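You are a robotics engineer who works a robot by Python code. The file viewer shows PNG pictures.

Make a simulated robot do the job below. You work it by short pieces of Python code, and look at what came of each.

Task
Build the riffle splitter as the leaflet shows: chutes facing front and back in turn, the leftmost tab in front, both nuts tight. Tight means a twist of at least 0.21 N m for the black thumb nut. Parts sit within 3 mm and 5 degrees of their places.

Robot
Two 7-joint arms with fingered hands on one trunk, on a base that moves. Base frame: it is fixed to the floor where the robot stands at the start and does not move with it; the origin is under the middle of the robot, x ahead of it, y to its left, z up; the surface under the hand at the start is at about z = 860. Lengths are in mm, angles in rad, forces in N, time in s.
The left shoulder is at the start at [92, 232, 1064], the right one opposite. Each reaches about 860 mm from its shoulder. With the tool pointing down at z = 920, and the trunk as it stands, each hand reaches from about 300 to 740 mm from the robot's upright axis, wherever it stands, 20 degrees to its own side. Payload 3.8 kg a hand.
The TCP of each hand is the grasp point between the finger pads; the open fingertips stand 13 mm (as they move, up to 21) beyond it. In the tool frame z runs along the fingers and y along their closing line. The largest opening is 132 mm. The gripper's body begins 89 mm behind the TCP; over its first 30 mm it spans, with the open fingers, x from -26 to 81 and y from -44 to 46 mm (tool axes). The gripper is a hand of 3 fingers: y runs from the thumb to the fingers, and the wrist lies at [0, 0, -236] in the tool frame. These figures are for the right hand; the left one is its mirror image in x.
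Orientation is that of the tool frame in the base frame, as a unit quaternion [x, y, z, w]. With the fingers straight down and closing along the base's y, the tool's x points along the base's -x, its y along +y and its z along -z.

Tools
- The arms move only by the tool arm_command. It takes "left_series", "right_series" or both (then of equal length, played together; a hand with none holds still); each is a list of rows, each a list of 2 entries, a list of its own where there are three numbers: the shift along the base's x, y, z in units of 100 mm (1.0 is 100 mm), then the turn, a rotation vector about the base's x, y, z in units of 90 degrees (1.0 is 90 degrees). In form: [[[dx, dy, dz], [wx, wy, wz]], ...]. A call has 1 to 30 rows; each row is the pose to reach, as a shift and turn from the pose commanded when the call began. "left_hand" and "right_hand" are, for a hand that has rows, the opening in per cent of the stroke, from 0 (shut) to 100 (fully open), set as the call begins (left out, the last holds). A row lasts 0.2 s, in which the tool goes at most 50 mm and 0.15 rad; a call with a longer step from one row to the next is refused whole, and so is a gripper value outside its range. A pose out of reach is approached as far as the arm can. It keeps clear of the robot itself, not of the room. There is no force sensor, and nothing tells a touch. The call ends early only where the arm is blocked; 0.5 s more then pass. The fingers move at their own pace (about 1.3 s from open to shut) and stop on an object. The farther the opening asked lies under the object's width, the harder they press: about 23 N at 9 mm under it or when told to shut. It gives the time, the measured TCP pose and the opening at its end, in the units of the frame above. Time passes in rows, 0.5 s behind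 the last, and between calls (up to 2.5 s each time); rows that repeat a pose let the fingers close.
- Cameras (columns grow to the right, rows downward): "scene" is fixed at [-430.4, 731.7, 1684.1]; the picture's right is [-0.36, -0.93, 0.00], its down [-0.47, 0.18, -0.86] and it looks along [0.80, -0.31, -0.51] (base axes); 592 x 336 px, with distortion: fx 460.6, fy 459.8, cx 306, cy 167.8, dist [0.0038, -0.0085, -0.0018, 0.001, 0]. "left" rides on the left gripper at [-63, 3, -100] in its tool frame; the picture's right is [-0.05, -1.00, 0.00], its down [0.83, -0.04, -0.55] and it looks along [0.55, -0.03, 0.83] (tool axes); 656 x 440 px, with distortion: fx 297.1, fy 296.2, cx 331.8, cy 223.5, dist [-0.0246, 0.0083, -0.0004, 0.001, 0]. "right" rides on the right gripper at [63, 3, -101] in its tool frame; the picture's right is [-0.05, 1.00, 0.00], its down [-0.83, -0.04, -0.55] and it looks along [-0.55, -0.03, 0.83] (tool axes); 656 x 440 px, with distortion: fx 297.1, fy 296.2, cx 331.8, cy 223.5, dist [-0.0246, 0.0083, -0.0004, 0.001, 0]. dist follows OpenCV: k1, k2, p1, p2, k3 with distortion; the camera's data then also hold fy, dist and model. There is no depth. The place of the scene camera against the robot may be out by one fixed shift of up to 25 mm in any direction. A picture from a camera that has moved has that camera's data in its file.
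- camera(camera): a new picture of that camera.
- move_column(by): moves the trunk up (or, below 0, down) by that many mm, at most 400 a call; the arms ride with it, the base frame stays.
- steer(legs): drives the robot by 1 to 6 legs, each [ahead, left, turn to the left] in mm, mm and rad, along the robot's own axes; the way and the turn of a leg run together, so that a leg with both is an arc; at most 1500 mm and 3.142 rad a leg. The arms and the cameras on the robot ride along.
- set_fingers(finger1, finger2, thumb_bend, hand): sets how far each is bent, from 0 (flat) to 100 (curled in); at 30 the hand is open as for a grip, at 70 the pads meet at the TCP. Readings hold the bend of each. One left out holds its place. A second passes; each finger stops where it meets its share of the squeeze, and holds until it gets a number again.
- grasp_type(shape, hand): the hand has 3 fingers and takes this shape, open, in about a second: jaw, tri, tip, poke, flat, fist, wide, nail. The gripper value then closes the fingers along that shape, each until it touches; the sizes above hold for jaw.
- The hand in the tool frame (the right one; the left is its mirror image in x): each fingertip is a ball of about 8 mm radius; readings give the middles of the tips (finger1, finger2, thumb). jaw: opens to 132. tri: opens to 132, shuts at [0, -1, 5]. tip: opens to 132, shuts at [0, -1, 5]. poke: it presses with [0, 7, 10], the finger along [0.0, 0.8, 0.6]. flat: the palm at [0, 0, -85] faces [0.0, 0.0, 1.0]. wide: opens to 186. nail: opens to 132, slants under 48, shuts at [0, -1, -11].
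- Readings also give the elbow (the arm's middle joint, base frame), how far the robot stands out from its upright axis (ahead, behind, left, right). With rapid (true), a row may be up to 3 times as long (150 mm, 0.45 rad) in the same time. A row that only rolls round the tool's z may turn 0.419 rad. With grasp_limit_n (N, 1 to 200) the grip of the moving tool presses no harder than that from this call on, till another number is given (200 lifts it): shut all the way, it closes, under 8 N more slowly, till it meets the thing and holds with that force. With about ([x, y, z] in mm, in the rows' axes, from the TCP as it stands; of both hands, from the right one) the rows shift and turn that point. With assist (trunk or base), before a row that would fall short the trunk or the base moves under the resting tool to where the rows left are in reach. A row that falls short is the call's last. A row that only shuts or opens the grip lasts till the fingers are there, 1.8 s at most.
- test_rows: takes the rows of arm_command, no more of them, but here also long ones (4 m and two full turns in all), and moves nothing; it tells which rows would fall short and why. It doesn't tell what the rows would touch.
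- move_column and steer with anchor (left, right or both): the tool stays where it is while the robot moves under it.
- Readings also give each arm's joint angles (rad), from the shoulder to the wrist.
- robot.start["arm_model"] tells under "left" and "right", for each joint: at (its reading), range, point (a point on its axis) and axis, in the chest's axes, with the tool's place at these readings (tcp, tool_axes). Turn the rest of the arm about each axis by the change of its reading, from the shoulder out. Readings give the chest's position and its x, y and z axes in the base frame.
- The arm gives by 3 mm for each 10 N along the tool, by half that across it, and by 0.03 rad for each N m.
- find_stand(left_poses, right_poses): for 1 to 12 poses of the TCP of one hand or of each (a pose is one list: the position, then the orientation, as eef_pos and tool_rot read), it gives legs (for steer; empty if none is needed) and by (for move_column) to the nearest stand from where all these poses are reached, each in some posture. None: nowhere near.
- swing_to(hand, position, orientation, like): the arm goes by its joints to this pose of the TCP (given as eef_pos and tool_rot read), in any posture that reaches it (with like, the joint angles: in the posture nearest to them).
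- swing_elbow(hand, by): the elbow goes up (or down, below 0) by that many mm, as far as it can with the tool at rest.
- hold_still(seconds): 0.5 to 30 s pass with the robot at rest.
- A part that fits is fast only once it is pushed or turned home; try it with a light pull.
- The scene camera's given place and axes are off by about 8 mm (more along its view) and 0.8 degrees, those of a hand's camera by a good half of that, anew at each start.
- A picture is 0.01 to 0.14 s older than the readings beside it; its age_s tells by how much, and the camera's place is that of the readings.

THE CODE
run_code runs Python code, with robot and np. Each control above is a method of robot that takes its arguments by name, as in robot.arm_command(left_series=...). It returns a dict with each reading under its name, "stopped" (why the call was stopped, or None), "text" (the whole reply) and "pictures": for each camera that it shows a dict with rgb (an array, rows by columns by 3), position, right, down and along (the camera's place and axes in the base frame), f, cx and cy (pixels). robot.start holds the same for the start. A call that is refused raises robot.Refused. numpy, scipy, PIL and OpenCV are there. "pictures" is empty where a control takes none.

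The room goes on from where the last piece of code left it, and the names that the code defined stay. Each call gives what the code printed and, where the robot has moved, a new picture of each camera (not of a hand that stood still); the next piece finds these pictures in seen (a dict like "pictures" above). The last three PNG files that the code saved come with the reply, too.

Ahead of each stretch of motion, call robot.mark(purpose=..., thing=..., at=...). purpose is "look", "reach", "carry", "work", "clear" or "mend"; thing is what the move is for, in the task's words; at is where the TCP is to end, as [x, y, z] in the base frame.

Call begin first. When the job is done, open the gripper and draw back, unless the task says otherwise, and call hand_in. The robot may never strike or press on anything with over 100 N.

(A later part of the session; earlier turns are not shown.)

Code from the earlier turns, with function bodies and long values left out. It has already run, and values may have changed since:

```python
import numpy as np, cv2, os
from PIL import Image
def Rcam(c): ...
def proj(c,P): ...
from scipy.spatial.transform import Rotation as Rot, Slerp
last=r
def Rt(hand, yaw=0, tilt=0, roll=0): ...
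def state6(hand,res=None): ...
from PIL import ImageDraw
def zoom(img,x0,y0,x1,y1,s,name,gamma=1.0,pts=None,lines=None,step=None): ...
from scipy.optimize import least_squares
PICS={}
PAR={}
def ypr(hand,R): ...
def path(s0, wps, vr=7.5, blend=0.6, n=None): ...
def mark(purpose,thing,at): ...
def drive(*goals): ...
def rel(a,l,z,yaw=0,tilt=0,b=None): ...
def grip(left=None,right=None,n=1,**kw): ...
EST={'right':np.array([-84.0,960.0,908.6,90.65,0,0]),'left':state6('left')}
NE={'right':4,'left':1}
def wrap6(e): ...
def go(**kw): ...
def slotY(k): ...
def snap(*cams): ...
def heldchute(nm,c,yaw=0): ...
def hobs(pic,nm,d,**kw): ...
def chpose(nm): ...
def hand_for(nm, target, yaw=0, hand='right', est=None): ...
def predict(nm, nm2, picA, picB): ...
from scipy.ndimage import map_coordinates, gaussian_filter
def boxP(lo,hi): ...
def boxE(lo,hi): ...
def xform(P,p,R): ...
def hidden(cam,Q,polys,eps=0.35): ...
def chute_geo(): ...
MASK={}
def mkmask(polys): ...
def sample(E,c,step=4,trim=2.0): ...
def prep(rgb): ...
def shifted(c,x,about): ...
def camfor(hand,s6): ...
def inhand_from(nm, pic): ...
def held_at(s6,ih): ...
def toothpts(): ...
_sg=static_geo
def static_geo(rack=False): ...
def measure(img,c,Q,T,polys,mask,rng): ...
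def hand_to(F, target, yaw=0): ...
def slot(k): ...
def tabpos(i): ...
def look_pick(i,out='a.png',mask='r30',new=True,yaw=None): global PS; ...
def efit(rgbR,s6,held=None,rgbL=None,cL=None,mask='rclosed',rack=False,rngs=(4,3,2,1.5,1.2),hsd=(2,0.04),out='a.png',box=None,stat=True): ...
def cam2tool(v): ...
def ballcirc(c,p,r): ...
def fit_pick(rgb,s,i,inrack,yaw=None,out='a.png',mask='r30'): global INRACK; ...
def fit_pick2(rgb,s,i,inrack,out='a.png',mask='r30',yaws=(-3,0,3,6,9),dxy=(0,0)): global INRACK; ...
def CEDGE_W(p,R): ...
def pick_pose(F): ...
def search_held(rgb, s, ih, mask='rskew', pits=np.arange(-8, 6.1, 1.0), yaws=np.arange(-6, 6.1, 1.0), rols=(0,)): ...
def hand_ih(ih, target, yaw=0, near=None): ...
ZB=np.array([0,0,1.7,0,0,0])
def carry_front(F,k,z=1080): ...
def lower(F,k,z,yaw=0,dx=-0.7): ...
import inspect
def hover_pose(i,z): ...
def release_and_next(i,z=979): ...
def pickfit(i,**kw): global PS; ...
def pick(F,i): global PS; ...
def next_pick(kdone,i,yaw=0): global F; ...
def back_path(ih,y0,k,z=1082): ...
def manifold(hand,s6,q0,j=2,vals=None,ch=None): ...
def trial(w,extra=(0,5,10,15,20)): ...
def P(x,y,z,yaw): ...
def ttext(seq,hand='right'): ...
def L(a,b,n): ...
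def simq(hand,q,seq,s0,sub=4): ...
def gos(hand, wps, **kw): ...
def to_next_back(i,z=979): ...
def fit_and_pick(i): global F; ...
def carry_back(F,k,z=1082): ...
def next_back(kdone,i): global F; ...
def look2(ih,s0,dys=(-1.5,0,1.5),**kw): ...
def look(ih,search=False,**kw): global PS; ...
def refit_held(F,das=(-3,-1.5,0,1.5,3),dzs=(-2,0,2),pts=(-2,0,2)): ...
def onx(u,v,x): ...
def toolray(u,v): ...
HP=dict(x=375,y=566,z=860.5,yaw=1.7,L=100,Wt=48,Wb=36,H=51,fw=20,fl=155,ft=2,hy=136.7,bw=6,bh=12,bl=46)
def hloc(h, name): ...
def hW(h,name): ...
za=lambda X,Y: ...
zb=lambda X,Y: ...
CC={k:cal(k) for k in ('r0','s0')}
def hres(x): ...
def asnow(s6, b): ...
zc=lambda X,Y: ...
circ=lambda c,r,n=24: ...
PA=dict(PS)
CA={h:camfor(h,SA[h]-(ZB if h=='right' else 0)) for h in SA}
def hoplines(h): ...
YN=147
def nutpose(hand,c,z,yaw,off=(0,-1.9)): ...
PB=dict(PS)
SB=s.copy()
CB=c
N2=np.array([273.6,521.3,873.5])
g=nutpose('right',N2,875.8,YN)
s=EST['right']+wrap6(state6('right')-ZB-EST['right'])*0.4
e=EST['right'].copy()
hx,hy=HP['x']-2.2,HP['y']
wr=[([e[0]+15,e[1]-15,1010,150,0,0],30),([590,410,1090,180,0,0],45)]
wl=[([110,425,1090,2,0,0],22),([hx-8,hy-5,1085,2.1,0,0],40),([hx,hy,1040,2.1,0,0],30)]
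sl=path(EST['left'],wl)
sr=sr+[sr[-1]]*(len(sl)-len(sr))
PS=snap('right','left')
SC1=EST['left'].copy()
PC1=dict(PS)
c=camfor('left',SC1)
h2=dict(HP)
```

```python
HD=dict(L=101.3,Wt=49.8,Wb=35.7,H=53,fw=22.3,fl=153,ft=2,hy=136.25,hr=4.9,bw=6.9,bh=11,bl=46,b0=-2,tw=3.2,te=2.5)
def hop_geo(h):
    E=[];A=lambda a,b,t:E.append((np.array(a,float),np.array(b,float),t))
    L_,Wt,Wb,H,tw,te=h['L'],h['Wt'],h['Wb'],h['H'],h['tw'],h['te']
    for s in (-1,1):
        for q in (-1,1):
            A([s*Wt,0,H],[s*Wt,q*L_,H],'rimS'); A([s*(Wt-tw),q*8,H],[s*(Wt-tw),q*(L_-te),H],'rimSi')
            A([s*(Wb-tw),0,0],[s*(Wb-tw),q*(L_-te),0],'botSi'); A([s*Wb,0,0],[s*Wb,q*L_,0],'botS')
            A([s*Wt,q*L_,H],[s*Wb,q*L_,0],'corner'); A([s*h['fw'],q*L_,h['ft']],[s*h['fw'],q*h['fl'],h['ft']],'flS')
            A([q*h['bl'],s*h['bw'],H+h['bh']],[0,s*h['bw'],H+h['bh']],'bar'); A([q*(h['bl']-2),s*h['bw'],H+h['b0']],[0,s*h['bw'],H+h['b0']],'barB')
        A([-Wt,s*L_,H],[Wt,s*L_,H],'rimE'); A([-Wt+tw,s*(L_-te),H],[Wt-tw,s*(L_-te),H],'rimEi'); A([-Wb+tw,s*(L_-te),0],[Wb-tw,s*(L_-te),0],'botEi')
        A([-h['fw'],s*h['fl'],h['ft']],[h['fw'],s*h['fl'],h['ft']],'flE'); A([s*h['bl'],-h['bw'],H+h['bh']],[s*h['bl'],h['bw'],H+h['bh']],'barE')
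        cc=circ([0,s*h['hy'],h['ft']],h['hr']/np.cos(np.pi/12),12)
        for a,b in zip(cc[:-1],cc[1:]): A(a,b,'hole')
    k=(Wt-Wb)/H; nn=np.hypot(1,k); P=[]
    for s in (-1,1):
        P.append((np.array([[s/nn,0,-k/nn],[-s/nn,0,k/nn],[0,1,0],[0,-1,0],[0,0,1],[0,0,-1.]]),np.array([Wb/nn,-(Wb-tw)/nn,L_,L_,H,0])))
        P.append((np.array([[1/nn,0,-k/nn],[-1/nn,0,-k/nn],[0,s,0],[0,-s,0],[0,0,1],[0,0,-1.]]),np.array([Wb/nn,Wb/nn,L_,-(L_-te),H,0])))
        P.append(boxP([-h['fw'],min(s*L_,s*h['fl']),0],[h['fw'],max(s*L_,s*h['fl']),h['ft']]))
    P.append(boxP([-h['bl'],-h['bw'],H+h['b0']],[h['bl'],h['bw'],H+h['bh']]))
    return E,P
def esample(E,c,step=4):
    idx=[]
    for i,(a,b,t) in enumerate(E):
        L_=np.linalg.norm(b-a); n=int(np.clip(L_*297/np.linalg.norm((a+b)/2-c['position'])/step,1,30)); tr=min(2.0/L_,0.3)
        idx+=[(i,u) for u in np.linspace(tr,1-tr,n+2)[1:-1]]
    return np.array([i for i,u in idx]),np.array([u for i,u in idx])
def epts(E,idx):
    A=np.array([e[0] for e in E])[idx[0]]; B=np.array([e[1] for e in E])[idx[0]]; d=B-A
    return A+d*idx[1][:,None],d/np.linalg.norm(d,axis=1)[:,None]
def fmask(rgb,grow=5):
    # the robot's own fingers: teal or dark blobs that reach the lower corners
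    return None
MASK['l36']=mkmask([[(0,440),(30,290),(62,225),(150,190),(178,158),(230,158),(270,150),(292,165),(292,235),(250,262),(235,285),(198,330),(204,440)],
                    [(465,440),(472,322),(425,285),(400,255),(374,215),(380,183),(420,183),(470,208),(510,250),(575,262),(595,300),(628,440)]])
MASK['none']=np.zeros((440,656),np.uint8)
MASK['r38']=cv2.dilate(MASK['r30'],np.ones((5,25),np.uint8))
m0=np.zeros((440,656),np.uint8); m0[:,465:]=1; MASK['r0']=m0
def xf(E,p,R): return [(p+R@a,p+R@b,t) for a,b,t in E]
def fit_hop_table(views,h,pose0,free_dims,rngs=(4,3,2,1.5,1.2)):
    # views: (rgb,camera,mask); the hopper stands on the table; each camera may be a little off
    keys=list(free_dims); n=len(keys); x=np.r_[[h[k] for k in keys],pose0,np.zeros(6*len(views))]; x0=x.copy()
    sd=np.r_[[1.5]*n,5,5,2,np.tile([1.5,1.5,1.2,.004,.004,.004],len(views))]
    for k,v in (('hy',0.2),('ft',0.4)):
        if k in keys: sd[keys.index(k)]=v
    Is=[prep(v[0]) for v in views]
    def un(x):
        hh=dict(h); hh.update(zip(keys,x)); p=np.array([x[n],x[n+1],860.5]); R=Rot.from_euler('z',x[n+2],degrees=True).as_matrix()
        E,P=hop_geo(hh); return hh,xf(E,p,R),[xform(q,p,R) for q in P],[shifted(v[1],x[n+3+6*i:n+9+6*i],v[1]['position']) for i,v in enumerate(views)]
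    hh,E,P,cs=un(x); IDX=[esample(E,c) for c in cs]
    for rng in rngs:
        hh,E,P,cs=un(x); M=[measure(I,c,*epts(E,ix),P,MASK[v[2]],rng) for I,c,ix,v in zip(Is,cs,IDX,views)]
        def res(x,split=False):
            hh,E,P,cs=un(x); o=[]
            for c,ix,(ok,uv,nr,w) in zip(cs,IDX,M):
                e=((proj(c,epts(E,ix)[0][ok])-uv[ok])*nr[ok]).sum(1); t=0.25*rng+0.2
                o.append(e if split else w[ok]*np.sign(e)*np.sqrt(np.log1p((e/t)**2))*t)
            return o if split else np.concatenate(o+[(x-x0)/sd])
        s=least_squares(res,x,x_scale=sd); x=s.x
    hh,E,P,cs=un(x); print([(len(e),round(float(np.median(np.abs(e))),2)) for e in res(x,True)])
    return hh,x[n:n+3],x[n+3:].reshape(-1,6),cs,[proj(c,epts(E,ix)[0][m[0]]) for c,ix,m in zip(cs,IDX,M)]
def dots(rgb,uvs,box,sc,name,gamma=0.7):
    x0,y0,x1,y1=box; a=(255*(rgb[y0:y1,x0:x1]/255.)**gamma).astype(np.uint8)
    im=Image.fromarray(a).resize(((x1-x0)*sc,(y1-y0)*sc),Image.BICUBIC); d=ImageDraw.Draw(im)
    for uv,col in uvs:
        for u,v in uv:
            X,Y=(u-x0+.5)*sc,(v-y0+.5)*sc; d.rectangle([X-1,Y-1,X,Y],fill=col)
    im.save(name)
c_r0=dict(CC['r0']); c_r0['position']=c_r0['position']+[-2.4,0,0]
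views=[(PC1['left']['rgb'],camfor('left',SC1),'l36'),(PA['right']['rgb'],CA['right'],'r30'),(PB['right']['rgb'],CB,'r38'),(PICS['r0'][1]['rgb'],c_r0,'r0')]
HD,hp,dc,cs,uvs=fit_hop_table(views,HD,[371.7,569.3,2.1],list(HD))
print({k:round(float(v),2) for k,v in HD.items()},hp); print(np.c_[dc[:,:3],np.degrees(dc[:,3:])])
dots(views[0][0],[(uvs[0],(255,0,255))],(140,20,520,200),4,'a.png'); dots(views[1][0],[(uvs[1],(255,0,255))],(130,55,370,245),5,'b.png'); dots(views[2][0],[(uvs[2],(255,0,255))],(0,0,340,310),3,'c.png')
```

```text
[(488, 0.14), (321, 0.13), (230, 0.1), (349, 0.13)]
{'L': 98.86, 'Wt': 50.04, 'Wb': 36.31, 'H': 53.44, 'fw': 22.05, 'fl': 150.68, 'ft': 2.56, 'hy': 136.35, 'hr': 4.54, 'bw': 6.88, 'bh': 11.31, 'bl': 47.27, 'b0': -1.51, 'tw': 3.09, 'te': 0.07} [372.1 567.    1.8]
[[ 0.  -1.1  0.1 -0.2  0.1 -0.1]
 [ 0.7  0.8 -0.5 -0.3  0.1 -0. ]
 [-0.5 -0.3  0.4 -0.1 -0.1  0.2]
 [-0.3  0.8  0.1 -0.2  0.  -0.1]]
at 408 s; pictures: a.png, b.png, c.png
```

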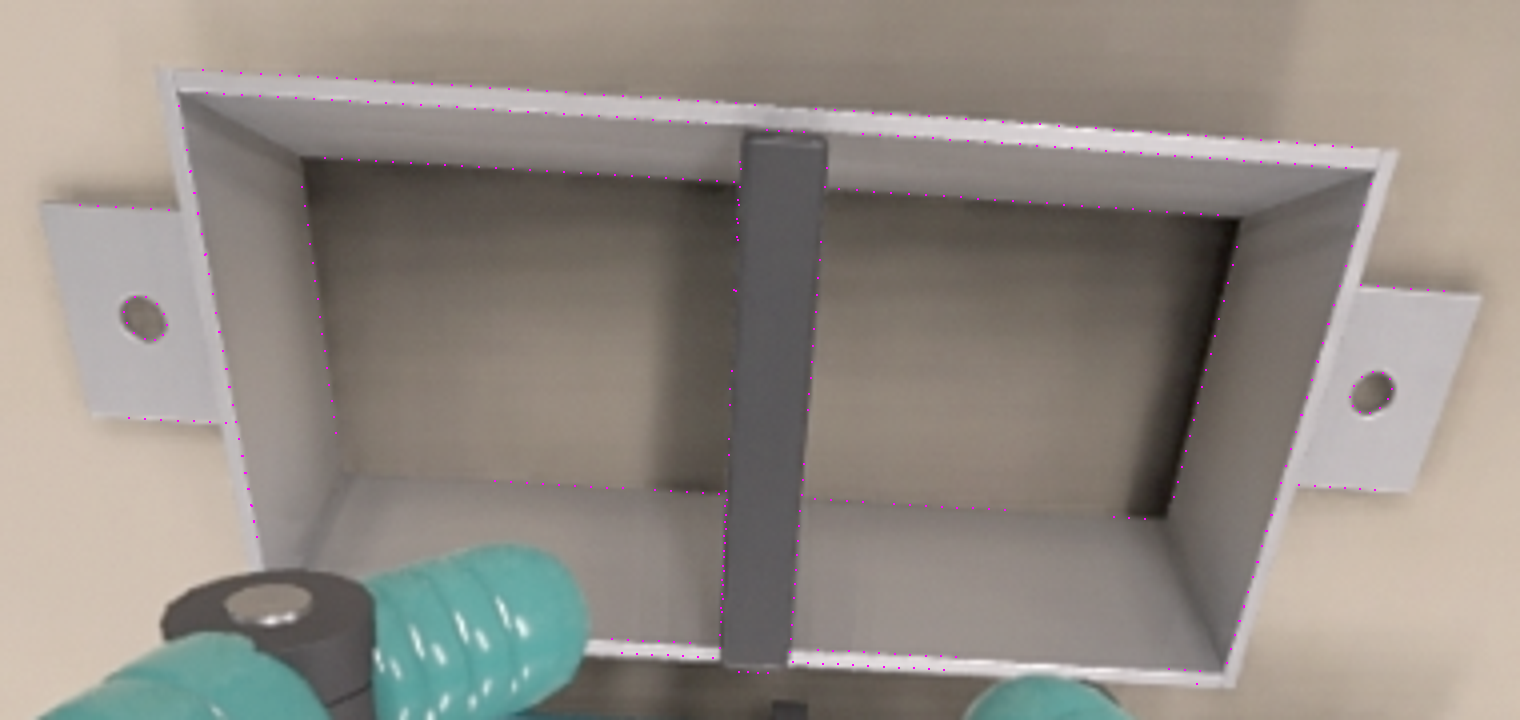

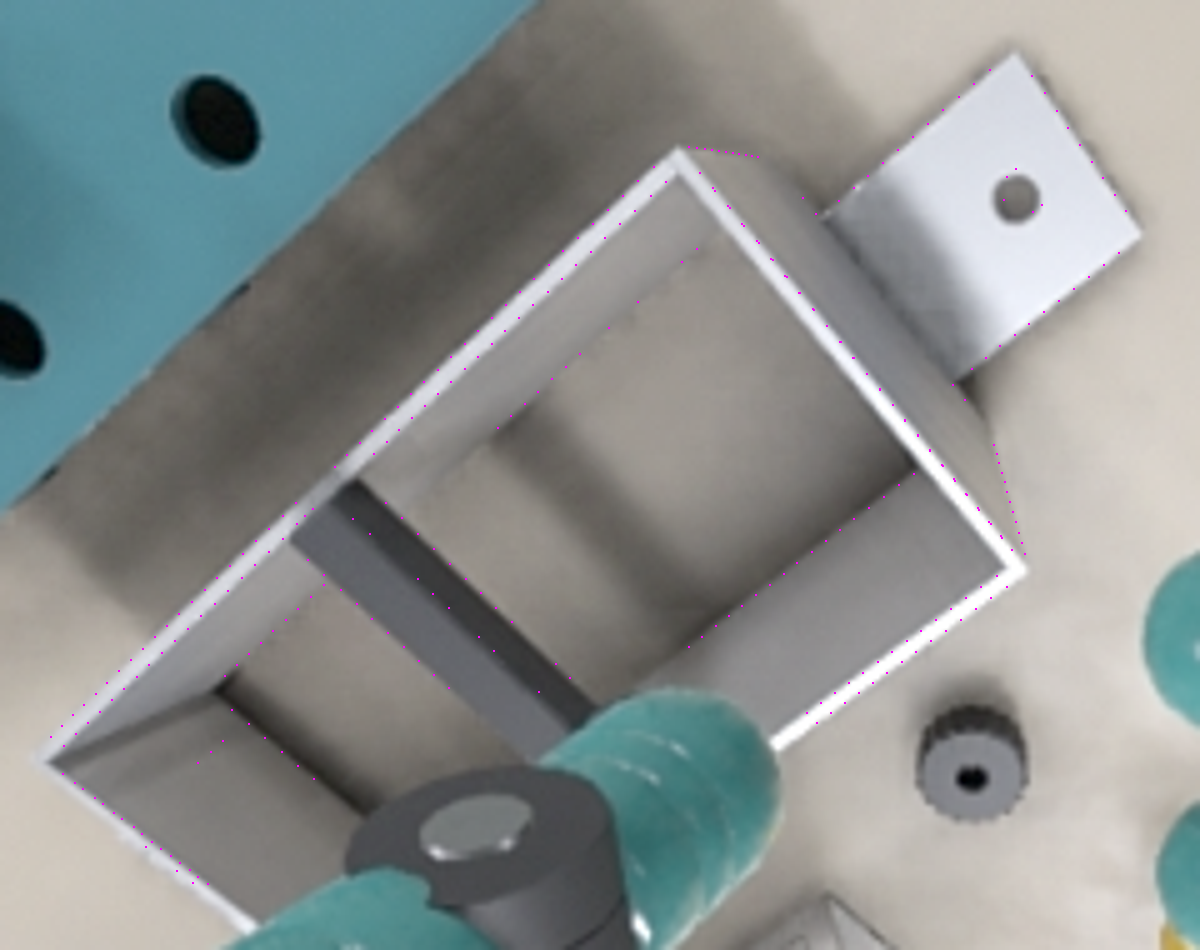

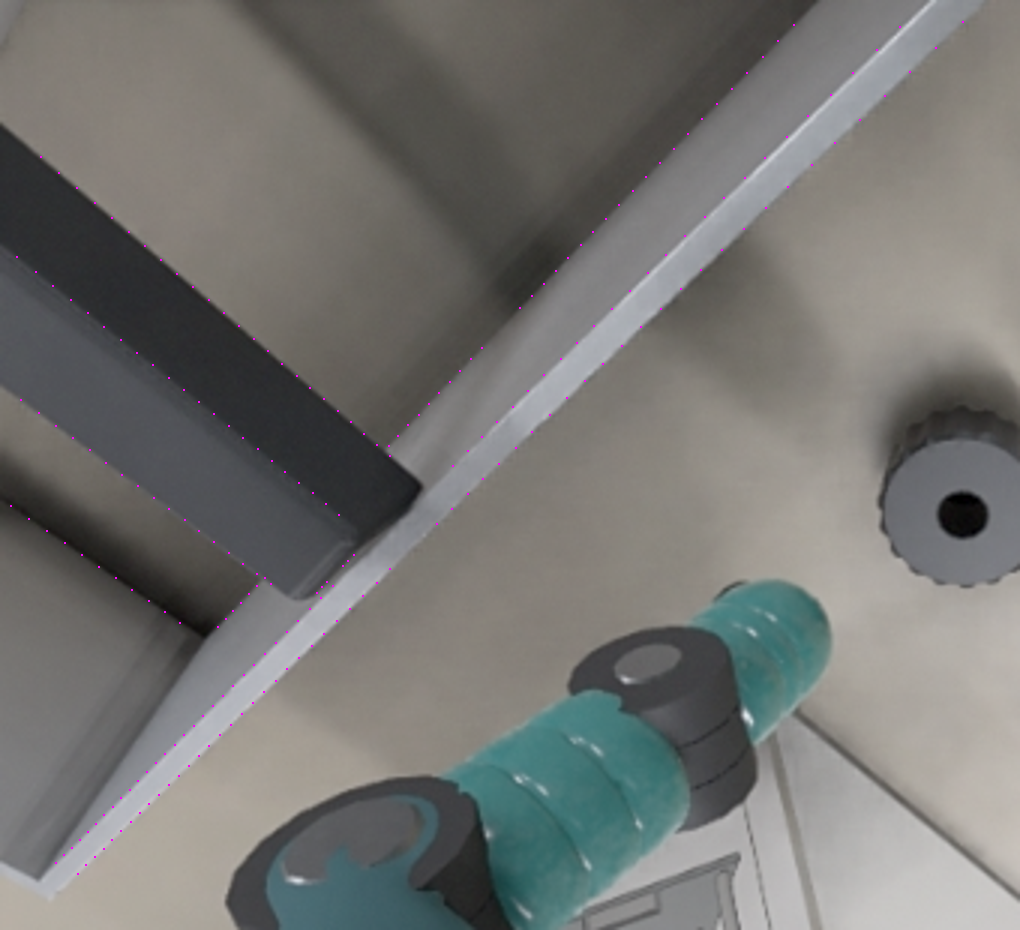

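```python
HD.update(L=101.4,te=2.6,fl=152)
HD,hp,dc,cs,uvs=fit_hop_table(views,HD,hp,[k for k in HD if k!='te'],rngs=(2,1.5,1.2))
print({k:round(float(v),2) for k,v in HD.items()},hp); print(np.c_[dc[:,:3],np.degrees(dc[:,3:])])
E,P=hop_geo(HD); EW=xf(E,np.r_[hp[:2],860.5],Rot.from_euler('z',hp[2],degrees=True).as_matrix())
ls=[proj(cs[0],np.array([a,b])) for a,b,t in EW if t in('flE','flS','hole','rimE')]
img=np.clip((PC1['left']['rgb'].astype(float)-110)*2.2,0,255).astype(np.uint8)
zoom(img,142,55,212,135,11,'a.png',lines=ls); zoom(img,452,75,522,155,11,'b.png',lines=ls)
```

```text
[(338, 0.15), (279, 0.16), (235, 0.1), (321, 0.15)]
{'L': 101.59, 'Wt': 50.14, 'Wb': 36.37, 'H': 53.22, 'fw': 22.04, 'fl': 153.32, 'ft': 2.66, 'hy': 136.29, 'hr': 3.35, 'bw': 6.8, 'bh': 11.82, 'bl': 48.02, 'b0': -1.05, 'tw': 3.1, 'te': 2.6} [372.3 566.9   1.8]
[[-0.3  0.8 -0.4  0.   0.  -0.1]
 [ 0.9 -0.1 -0.1 -0.2  0.1 -0. ]
 [-0.4 -0.2  0.5 -0.2 -0.1  0.2]
 [-0.1 -0.5  0.3 -0.1  0.  -0.1]]
a.png u=141.5+X/11  v=54.5+Y/11
b.png u=451.5+X/11  v=74.5+Y/11
at 408 s; pictures: a.png, b.png
```

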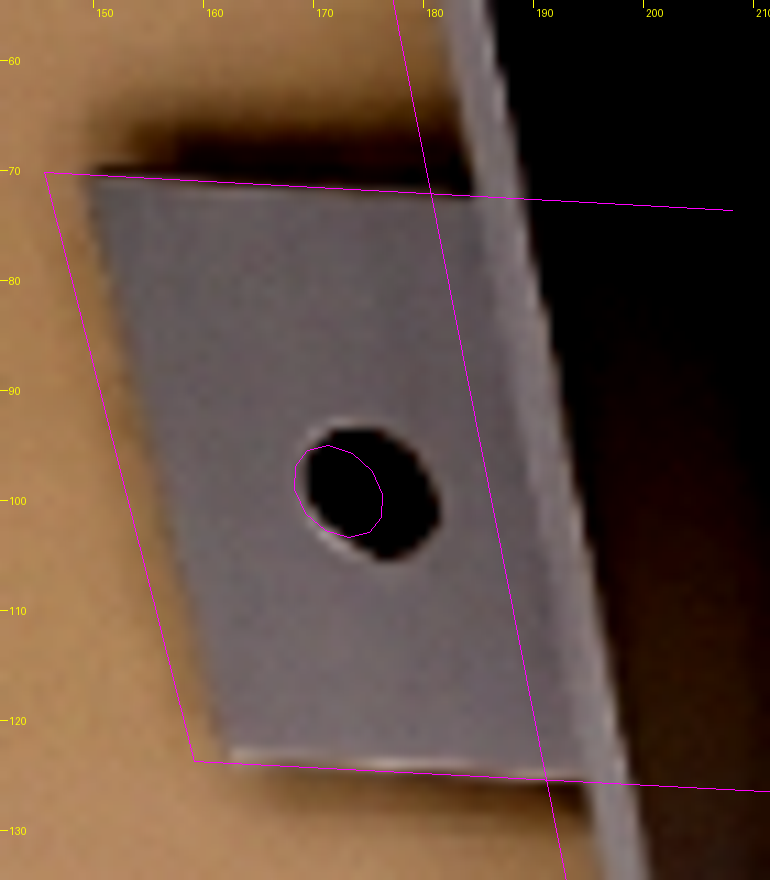

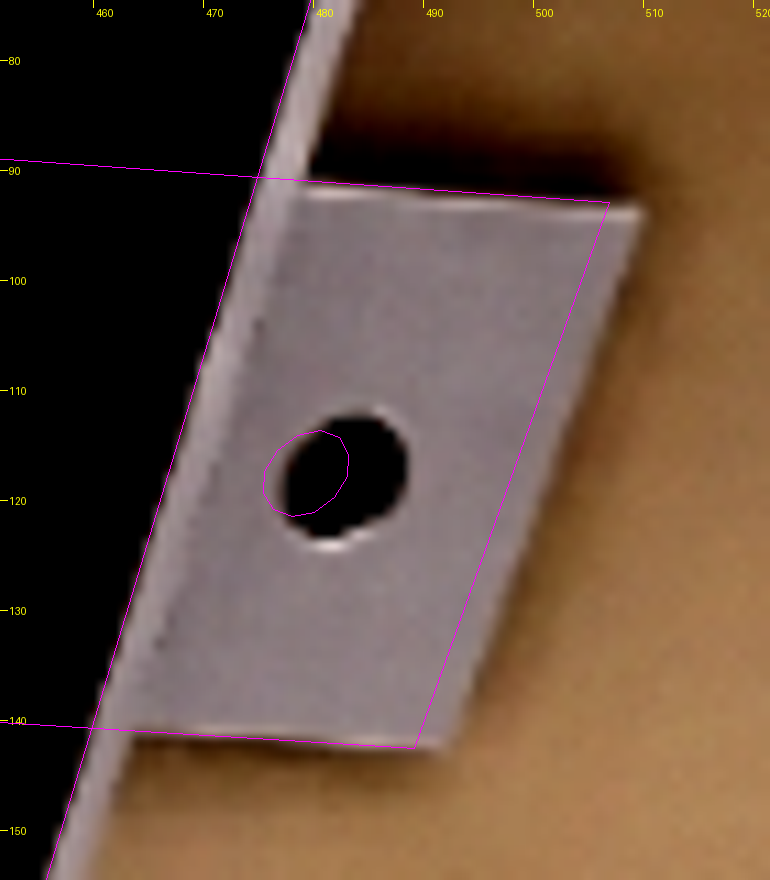

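```python
def measure2(img,c,Q,T,polys,mask,rng,B=None,gmin=4):
    n=(Q-c['position'])@Rcam(c).T
    ok=(n[:,2]>20)&(np.hypot(n[:,0],n[:,1])<1.4*n[:,2])
    uv=proj(c,Q); tg=proj(c,Q+T*0.5)-uv; ln=np.linalg.norm(tg,axis=1); tg/=ln[:,None]+1e-9
    ok&=(uv[:,0]>3)&(uv[:,0]<652)&(uv[:,1]>3)&(uv[:,1]<436)&(ln*n[:,2]/297>0.1)
    if polys: ok&=~hidden(c['position'],Q,polys)
    iu=np.clip(np.nan_to_num(uv).round(),0,[655,439]).astype(int); ok&=mask[iu[:,1],iu[:,0]]==0
    nr=np.c_[-tg[:,1],tg[:,0]]; s=np.arange(-rng-1,rng+1.01,0.25)
    G=np.nan_to_num(uv)[:,None,None,:]+nr[:,None,None,:]*s[None,:,None,None]+tg[:,None,None,:]*np.array([-1.5,0,1.5])[None,None,:,None]
    G=np.nan_to_num(G)
    prof=np.stack([map_coordinates(img[...,k],[G[...,1],G[...,0]],order=1,mode='nearest').mean(2) for k in range(3)],2)
    dI=(prof[:,6:]-prof[:,:-6])/1.5; g=np.linalg.norm(dI,axis=2); s=s[3:-3]
    if B is not None:
        sg=np.sign(((proj(c,Q+B*0.5)-uv)*nr).sum(1))*(np.abs(B).sum(1)>0)
        g=np.where(dI.sum(2)*sg[:,None]<0,0,g)
    pk=(g[:,1:-1]>=g[:,:-2])&(g[:,1:-1]>g[:,2:]); sc=np.where(pk,np.minimum(g[:,1:-1],25)*np.exp(-0.5*(s[1:-1]/(0.7*rng))**2),0)
    j=sc.argmax(1)+1; i=np.arange(len(Q)); gm=g[i,j]; ok&=(sc.max(1)>0)&(gm>gmin)
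    off=s[j]+0.25*0.5*(g[i,j-1]-g[i,j+1])/np.minimum(g[i,j-1]-2*g[i,j]+g[i,j+1],-1e-6)
    return ok,uv+nr*np.clip(off,-rng,rng)[:,None],nr,np.clip(gm/15,0.3,1)
def hop_bright(E):
    B=[]
    for a,b,t in E:
        m=(a+b)/2; sx,sy=np.sign(m[0]),np.sign(m[1]); v=np.zeros(3)
        if t=='rimS': v=[-sx,0,0]
        if t=='rimSi': v=[sx,0,0]
        if t=='rimE': v=[0,-sy,0]
        if t=='rimEi': v=[0,sy,0]
        if t=='hole': v=m-[0,sy*HD['hy'],m[2]]; v/=np.linalg.norm(v)
        if t=='flS': v=[-sx,0,0]
        if t=='flE': v=[0,-sy,0]
        if t=='barB': v=[0,sy,-1]
        B.append(np.array(v,float))
    return np.array(B)
HB=hop_bright(hop_geo(HD)[0])
exec(inspect.getsource(fit_hop_table).replace("measure(I,c,*epts(E,ix),P,MASK[v[2]],rng)","measure2(I,c,*epts(E,ix),P,MASK[v[2]],rng,HB[ix[0]])"))
HD.update(L=101.4,te=2.6,fl=152.5,hr=4.8)
HD,hp,dc,cs,uvs=fit_hop_table(views,HD,[372.1,569,1.8],list(HD),rngs=(4,3,2,1.5,1.2))
print({k:round(float(v),2) for k,v in HD.items()},hp); print(np.c_[dc[:,:3],np.degrees(dc[:,3:])])
E,P=hop_geo(HD); EW=xf(E,np.r_[hp[:2],860.5],Rot.from_euler('z',hp[2],degrees=True).as_matrix())
ls=[proj(cs[0],np.array([a,b])) for a,b,t in EW if t in('flE','flS','hole','rimE','rimEi')]
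zoom(img,142,55,212,135,11,'a.png',lines=ls); zoom(img,452,75,522,155,11,'b.png',lines=ls)
```

```text
[(518, 0.15), (332, 0.11), (239, 0.1), (356, 0.13)]
{'L': 101.14, 'Wt': 50.03, 'Wb': 36.24, 'H': 54.02, 'fw': 22.02, 'fl': 152.84, 'ft': 2.93, 'hy': 136.23, 'hr': 4.55, 'bw': 6.98, 'bh': 9.41, 'bl': 47.68, 'b0': -3.66, 'tw': 3.1, 'te': 3.04} [372.2 569.3   1.8]
[[-0.1  0.9 -0.8 -0.1  0.  -0.1]
 [ 0.5 -0.4  0.4 -0.1  0.   0. ]
 [-0.2  0.   0.6 -0.  -0.1  0.2]
 [-0.1 -0.5  0.4 -0.   0.  -0.1]]
a.png u=141.5+X/11  v=54.5+Y/11
b.png u=451.5+X/11  v=74.5+Y/11
at 408 s; pictures: a.png, b.png
```

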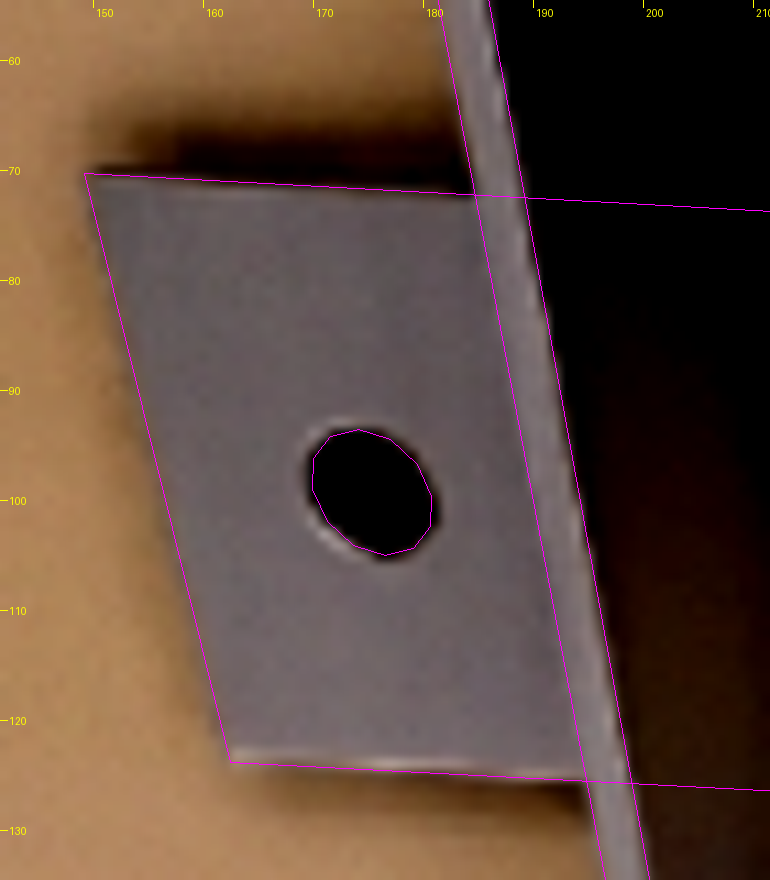

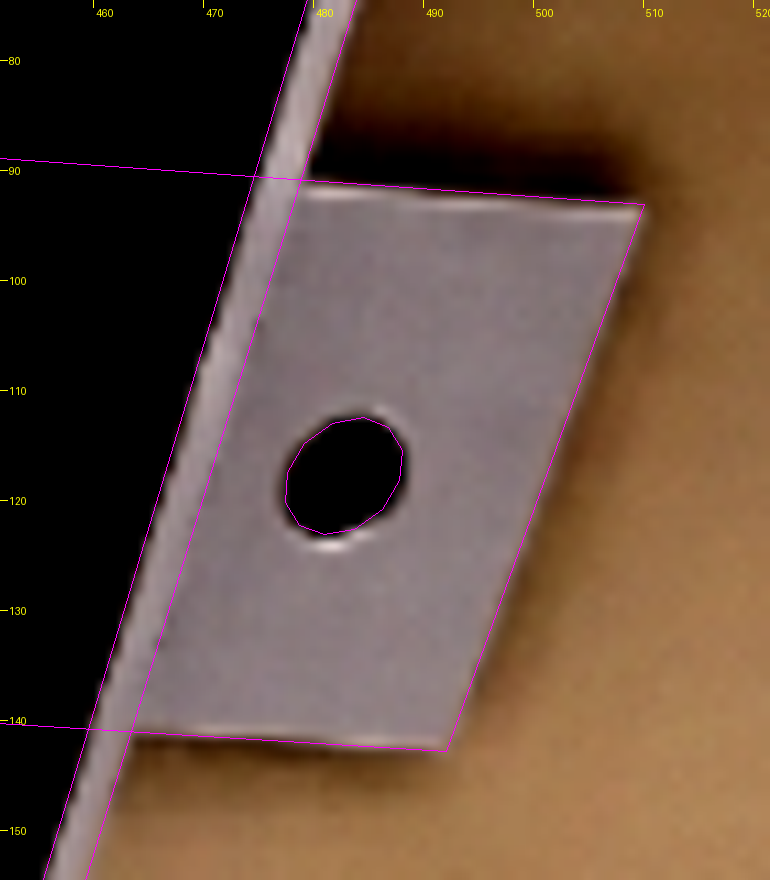

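```python
EST['left']=SC1+np.r_[dc[0,:3],0,0,0]
R=Rt('left',hp[2],0,0); g=np.r_[np.r_[hp[:2],921]-R@[0,1.0,0],hp[2],0,0]
mark('reach','hopper',g)
go(left=[(g+[0,0,30,0,0,0],30),(g,12)],learn=False)
grip(left=0,n=5,grasp_limit_n=200)
MASK['lhop']=mkmask([[(0,440),(70,290),(110,220),(190,190),(215,158),(270,158),(310,150),(330,165),(330,240),(290,265),(270,290),(235,330),(235,440)],
                    [(430,440),(435,322),(390,285),(365,255),(340,215),(345,183),(390,183),(435,205),(470,245),(535,255),(560,300),(590,440)]])
def fit_held_hop(rgb,s6,p,R,mask='lhop',rngs=(5,3,2,1.5,1.2),out='a.png',sd=(2,0.03)):
    c=camfor('left',s6); I=prep(rgb); E,P=hop_geo(HD); ix=esample(xf(E,p,R),c); Q0,T0=epts(E,ix); x=np.zeros(6); sd=np.repeat(sd,3); piv=np.array([0,0,57.])
    def un(x): R2=Rot.from_rotvec(x[3:]).as_matrix()@R; return p+R@piv+x[:3]-R2@piv,R2
    for rng in rngs:
        p2,R2=un(x); ok,uv,nr,w=measure2(I,c,Q0@R2.T+p2,T0@R2.T,[xform(q,p2,R2) for q in P],MASK[mask],rng,HB[ix[0]]@R2.T)
        def res(x,raw=False):
            p2,R2=un(x); e=((proj(c,Q0[ok]@R2.T+p2)-uv[ok])*nr[ok]).sum(1); t=0.25*rng+0.2
            return e if raw else np.r_[w[ok]*np.sign(e)*np.sqrt(np.log1p((e/t)**2))*t,x/sd]
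        x=least_squares(res,x,x_scale=sd).x
    p2,R2=un(x); e=res(x,True); print('hopper',p2,np.round(Rot.from_matrix(R2).as_euler('ZYX',degrees=True),2),'n',len(e),'med %.2f'%np.median(np.abs(e)))
    if out: dots(rgb,[(proj(c,Q0[ok]@R2.T+p2),(255,0,255))],(0,30,656,350),2,out)
    Rh=Rt('left',*s6[3:]); return dict(p=p2,R=R2,inhand=(Rh.T@(p2-s6[:3]),Rh.T@R2))
PS=snap('left','right'); s=EST['left']+wrap6(state6('left')-EST['left'])*0.3
FHOP=fit_held_hop(PS['left']['rgb'],s,np.r_[hp[:2],860.5],Rot.from_euler('z',hp[2],degrees=True).as_matrix()); print(FHOP['inhand'][0])
```

```text
left 7 rows est [372.1 570.3 921.    1.8   0.    0. ] reading off [ 0.6 -1.1  0.8  0.1  0.  -0.3] open 35.9 t 409.6
left [372.  569.  921.5   1.9   0.   -0.3] open 11.0 [[-11.9, 12.8, 5.0], [12.2, 12.6, 4.5], [-0.8, -12.2, 3.2]] None t 411.8
hopper [372.2 569.3 860.6] [1.8 0.1 0.2] n 408 med 0.20
[ 0.1  0.5 60.5]
at 412 s; pictures: scene, left, a.png
```

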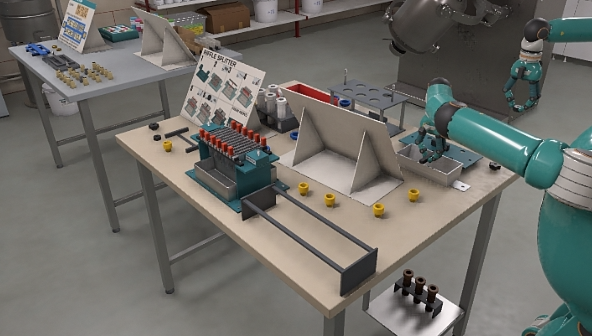

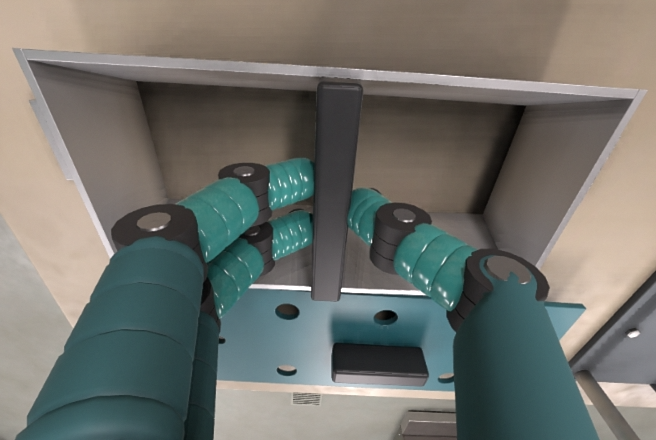

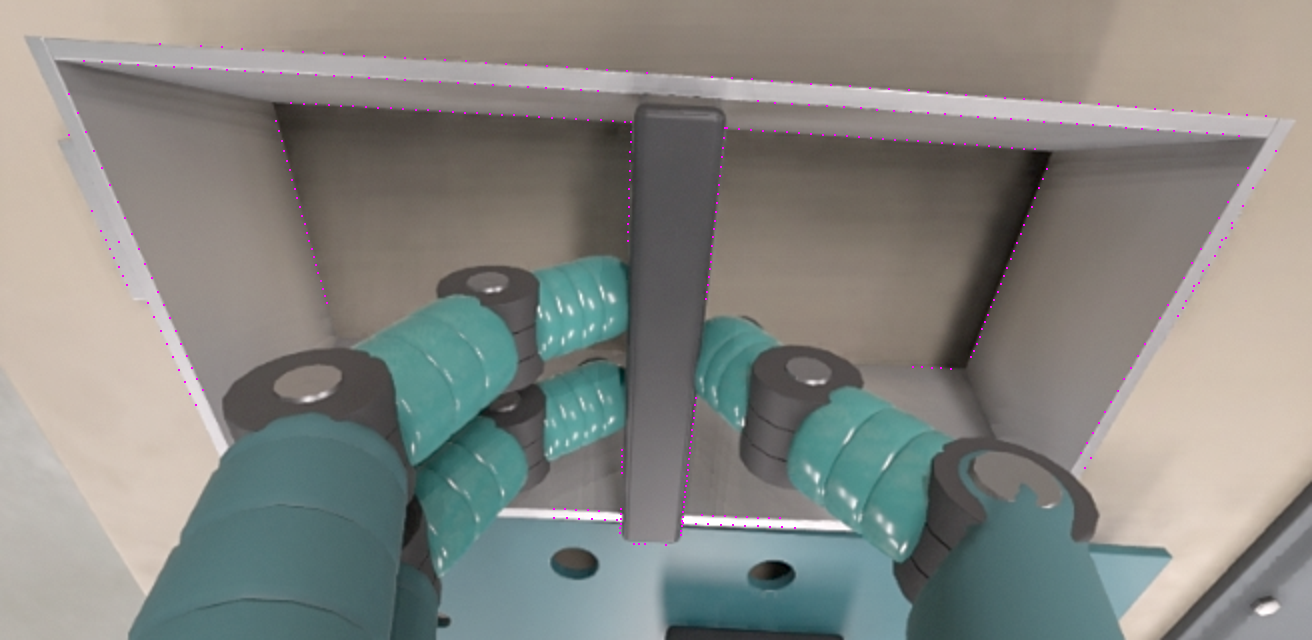

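```python
e=EST['left'].copy()
mark('carry','hopper, onto the two studs',[PAR['cx'],PAR['cy'],1073])
go(left=[(e+[0,0,14,0,0,0],7),(e+[0,-3,70,0,0,0],20)],learn=False)
PS=snap('left','right'); s=EST['left']+wrap6(state6('left')-EST['left'])*0.3
ih=FHOP['inhand']; R=Rt('left',*s[3:])
FHOP=fit_held_hop(PS['left']['rgb'],s,s[:3]+R@ih[0],R@ih[1]); print(FHOP['inhand'][0],last['left_fingertips'])
```

```text
left 7 rows est [372.1 567.3 991.    1.8   0.    0. ] reading off [ 0.6  0.9  0.1  0.1  0.  -0.3] open 11.0 t 413.6
hopper [372.4 568.4 930.4] [ 1.7 -0.   1.6] n 410 med 0.21
[ 0.1 -0.9 60.6] [[-11.9, 12.8, 5.0], [12.2, 12.6, 4.5], [-0.8, -12.2, 3.2]]
at 414 s; pictures: scene, left, a.png
```

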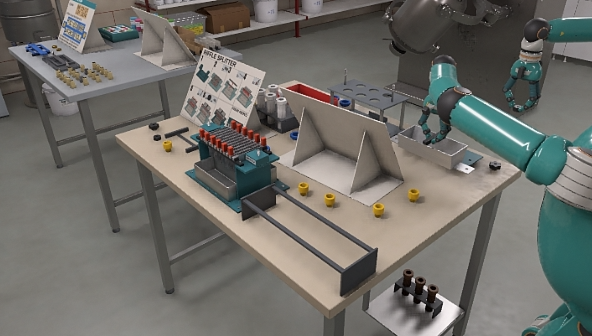

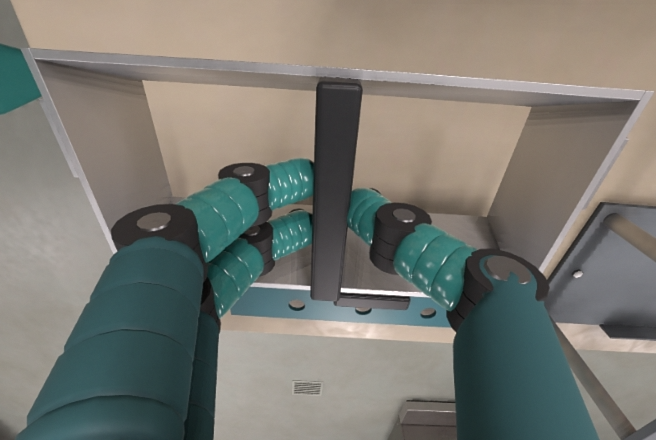

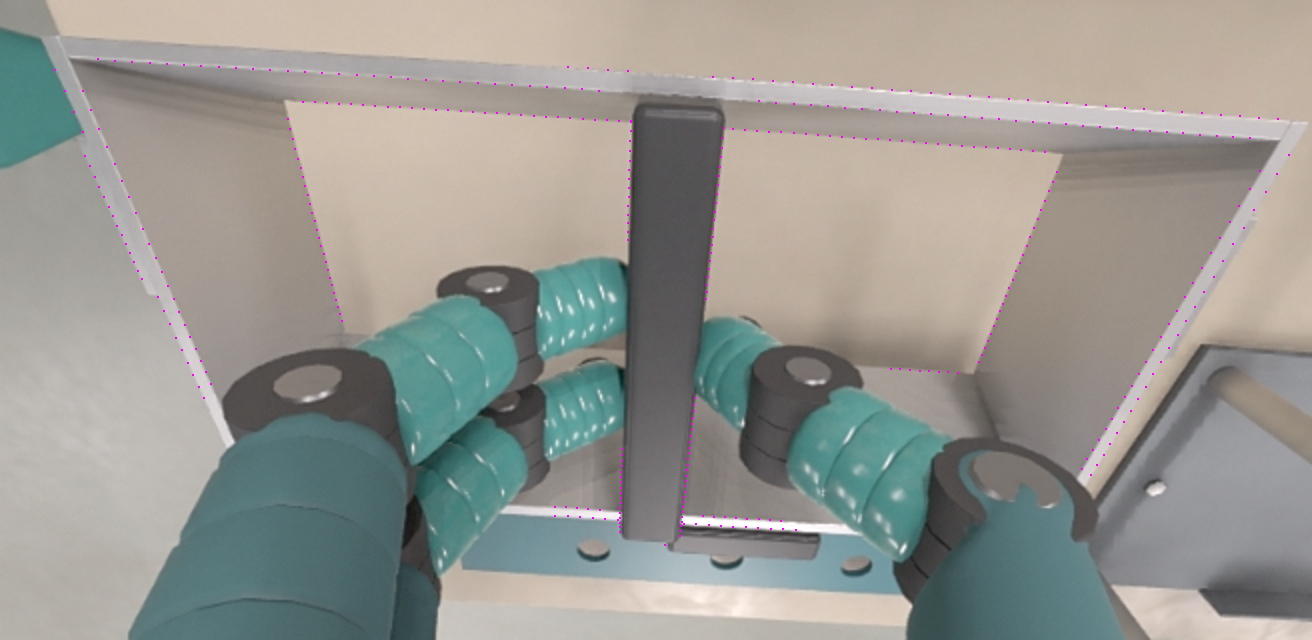

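```python
e=EST['left'].copy()
g=rel(432,25,1128,-180)
wl=[(e+[-4,-22,55,-12,0,0],30,7),(g,30,7.5)]
go(left=wl,right=[(rel(440,-245,1085,90),20)],learn=False)
print(last['left_joint angles'],last['stands out'])
PS=snap('left','right'); s=EST['left'].copy(); ih=FHOP['inhand']; R=Rt('left',*s[3:])
FHOP=fit_held_hop(PS['left']['rgb'],s,s[:3]+R@ih[0],R@ih[1],out=None)
rl=Rot.from_matrix(FHOP['R']).as_euler('ZYX',degrees=True)
if abs(rl[2])<4 and abs(rl[1])<4:
    r=drive((-290,-30,90),(-665,340,0),(-583,938,0))
    for h in ('left','right'): EST[h]=state6(h); NE[h]=1; print(h,EST[h])
    PS=snap('right','left','scene')
```

```text
left 14 rows est [ 303.1  453.4 1128.   -89.9    0.     0. ] reading off [-0.8 -0.3  1.   0.3 -0.1  0.1] open 11.0 t 416.9
right 14 rows est [ 573.1  462.  1085.   180.1   -0.     0. ] reading off [ 1.2  0.9  0.5 -0.1 -0.1 -0.1] open 20.7 t 416.9
[2.03, 0.754, -1.203, 1.588, -1.222, 1.747, -0.234] [521.0, 280.0, 366.0, 536.0]
hopper [ 304.4  453.6 1067.2] [-90.1   0.2   2. ] n 416 med 0.30
base [-586.   931.4   -0.1] stopped None cut short: leg 2 t 433.6
left [-151.6  955.5 1128.7 -179.6   -0.     0.3]
right [-142.5  685.9 1084.9   89.9   -0.1    0.1]
at 434 s; pictures: scene, right, left
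```

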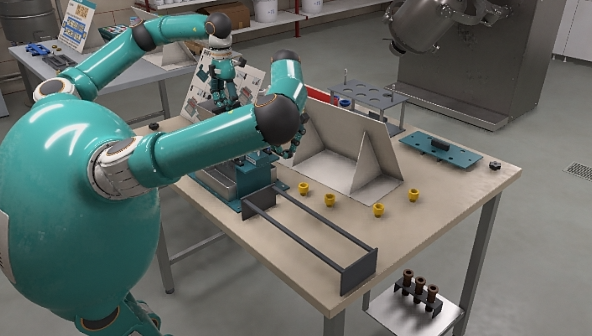

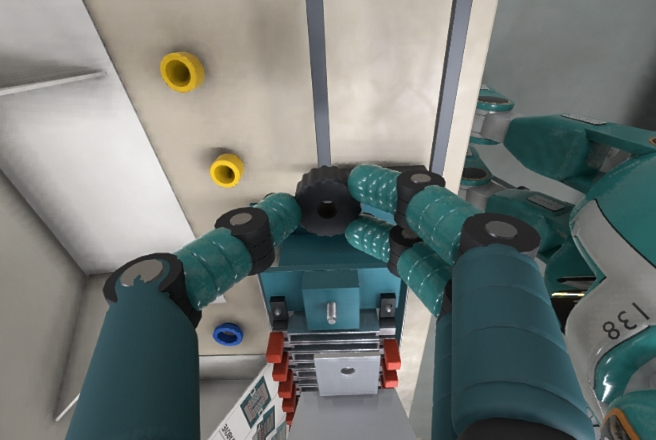

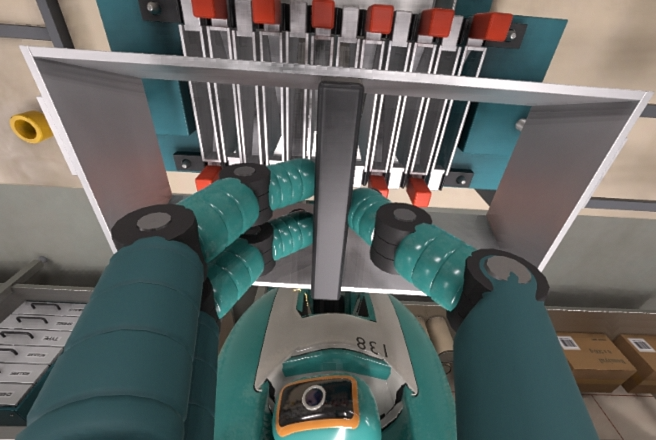

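```python
MASK['rnut']=mkmask([[(62,440),(95,290),(112,255),(165,245),(212,208),(255,200),(270,187),(296,185),(305,160),(400,160),(445,168),(475,205),(540,222),(548,270),(596,440),(428,440),(430,315),(385,272),(345,243),(298,235),(276,270),(240,285),(205,320),(205,440)]])
def stat_edges():
    SPo,SE=_sg(False); return SPo,[e for e in SE if e[2]!='tooth']
def cam_static(hand,rgb,s6,mask,occ=(),rngs=(4,3,2,1.5),I=None):
    # place of a hand from the stand's edges; returns the score too
    c0_=camfor(hand,s6); I=prep(rgb) if I is None else I; SPo,SE=stat_edges(); Q,T,_=sample(SE,c0_); polys=list(SPo)+list(occ)
    x=np.zeros(6); sd=np.r_[[2.]*3,[0.004]*3]
    vis=~hidden(c0_['position'],Q,polys); Q,T=Q[vis],T[vis]
    for rng in rngs:
        ok,uv,nr,w=measure2(I,shifted(c0_,x,s6[:3]),Q,T,None,MASK[mask],rng,gmin=5)
        def res(x,raw=False):
            e=((proj(shifted(c0_,x,s6[:3]),Q[ok])-uv[ok])*nr[ok]).sum(1); t=0.25*rng+0.2
            return e if raw else np.r_[w[ok]*np.sign(e)*np.sqrt(np.log1p((e/t)**2))*t,x/sd]
        x=least_squares(res,x,x_scale=sd).x
    e=res(x,True); Rh=Rot.from_rotvec(x[3:6]).as_matrix()@Rt(hand,*s6[3:]); a=ypr(hand,Rh); a[0]=s6[3]+((a[0]-s6[3]+180)%360-180)
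    return (w[ok]*np.exp(-e**2/0.8)).sum(),np.r_[s6[:3]+x[:3],a],Q[ok]
def best_static(hand,rgb,s6,mask,occ=(),dxs=(-3,0,3),dys=(-3,-1.5,0,1.5,3)):
    I=prep(rgb); out=[cam_static(hand,rgb,s6+[dx,dy,0,0,0,0],mask,occ,I=I) for dx in dxs for dy in dys]; out.sort(key=lambda r:-r[0])
    print(hand,[(round(o[0]),np.round(o[1][:3]-s6[:3],1).tolist()) for o in out[:1]+out[1::4]],'->',np.round(out[0][1],2).tolist())
    return out[0]
def hop_look(ih,sL,sR,wide=False,nr=True):
    global PS
    PS=snap('left','right'); E,P=hop_geo(HD)
    Rh=Rt('left',*sL[3:]); G=fit_held_hop(PS['left']['rgb'],sL,sL[:3]+Rh@ih[0],Rh@ih[1],out=None)
    occ=[xform(q,G['p'],G['R']) for q in P]
    kw=dict(dxs=(-4,-2,0,2,4),dys=(-4.5,-3,-1.5,0,1.5,3,4.5)) if wide else dict(dxs=(0,),dys=(-1.5,0,1.5))
    _,hL,QL=best_static('left',PS['left']['rgb'],sL,'lhop',occ,**kw)
    Rh=Rt('left',*hL[3:]); ih=G['inhand']; p,R=hL[:3]+Rh@ih[0],Rh@ih[1]; occ=[xform(q,p,R) for q in P]
    _,hR,QR=best_static('right',PS['right']['rgb'],sR,'rnut',occ,**kw)
    print('hopper',p,np.round(Rot.from_matrix(R).as_euler('ZYX',degrees=True),2))
    for sy in (-1,1):
        q=p+R@[0,sy*HD['hy'],0]; st_=np.array([PAR['cx'],PAR['cy']+np.sign(q[1]-PAR['cy'])*PAR['bs'],PAR['zst']]); print('  hole',q,'from stud top',np.round(q-st_,2))
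    EW=xf(E,p,R); cL,cR=camfor('left',hL),camfor('right',hR)
    Q,_=epts(EW,esample(EW,cL)); dots(PS['left']['rgb'],[(proj(cL,QL),(255,255,0)),(proj(cL,Q[~hidden(cL['position'],Q,occ)]),(255,0,255))],(0,0,656,300),2,'a.png')
    Q,_=epts(EW,esample(EW,cR,2)); Qs=np.r_[circ([PAR['cx'],PAR['cy']-PAR['bs'],PAR['zst']],3,12)]
    dots(PS['right']['rgb'],[(proj(cR,QR),(255,255,0)),(proj(cR,Q[~hidden(cR['position'],Q,occ)]),(255,0,255)),(proj(cR,Qs),(0,255,0))],(255,255,415,440),6,'b.png')
    return dict(p=p,R=R,inhand=ih,hand=hL,right=hR)
EST['left'][3]=-179.6
FHOP=hop_look(FHOP['inhand'],EST['left'].copy(),EST['right']-ZB,wide=True)
```

```text
hopper [-151.   954.3 1067.9] [-179.9    0.4    1.7] n 440 med 0.33
left [(600, [0.8, 2.8, -0.5]), (597, [0.8, 2.8, -0.5]), (495, [0.8, 4.8, -0.8]), (474, [1.4, -0.4, -0.6]), (404, [4.2, -0.4, -0.5]), (379, [1.2, 0.2, -3.5]), (340, [-3.4, 2.2, 0.5]), (308, [1.2, -2.1, -0.1]), (232, [-2.8, -1.0, -0.2]), (131, [-2.1, -3.1, -3.0])] -> [-150.81, 958.3, 1128.23, -179.36, -0.05, 0.4]
right [(311, [1.2, -0.8, -0.5]), (310, [1.3, -0.6, -0.5]), (308, [1.2, -0.6, -0.4]), (306, [1.0, -0.5, -0.4]), (304, [1.0, -0.4, 0.6]), (303, [1.1, -0.5, 0.5]), (303, [0.8, -0.6, 0.1]), (301, [0.8, -0.5, -0.3]), (206, [-3.5, 0.2, -1.1]), (197, [-3.5, 0.2, -0.2])] -> [-141.36, 685.15, 1082.75, 90.07, 0.15, 0.14]
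hopper [-150.2  957.  1067.4] [-179.7    0.4    1.8]
  hole [-150.8 1093.1 1063.1] from stud top [-11.8  -2.   32.7]
  hole [-149.5  820.8 1071.7] from stud top [-10.5  -1.8  41.4]
at 434 s; pictures: a.png, b.png
```

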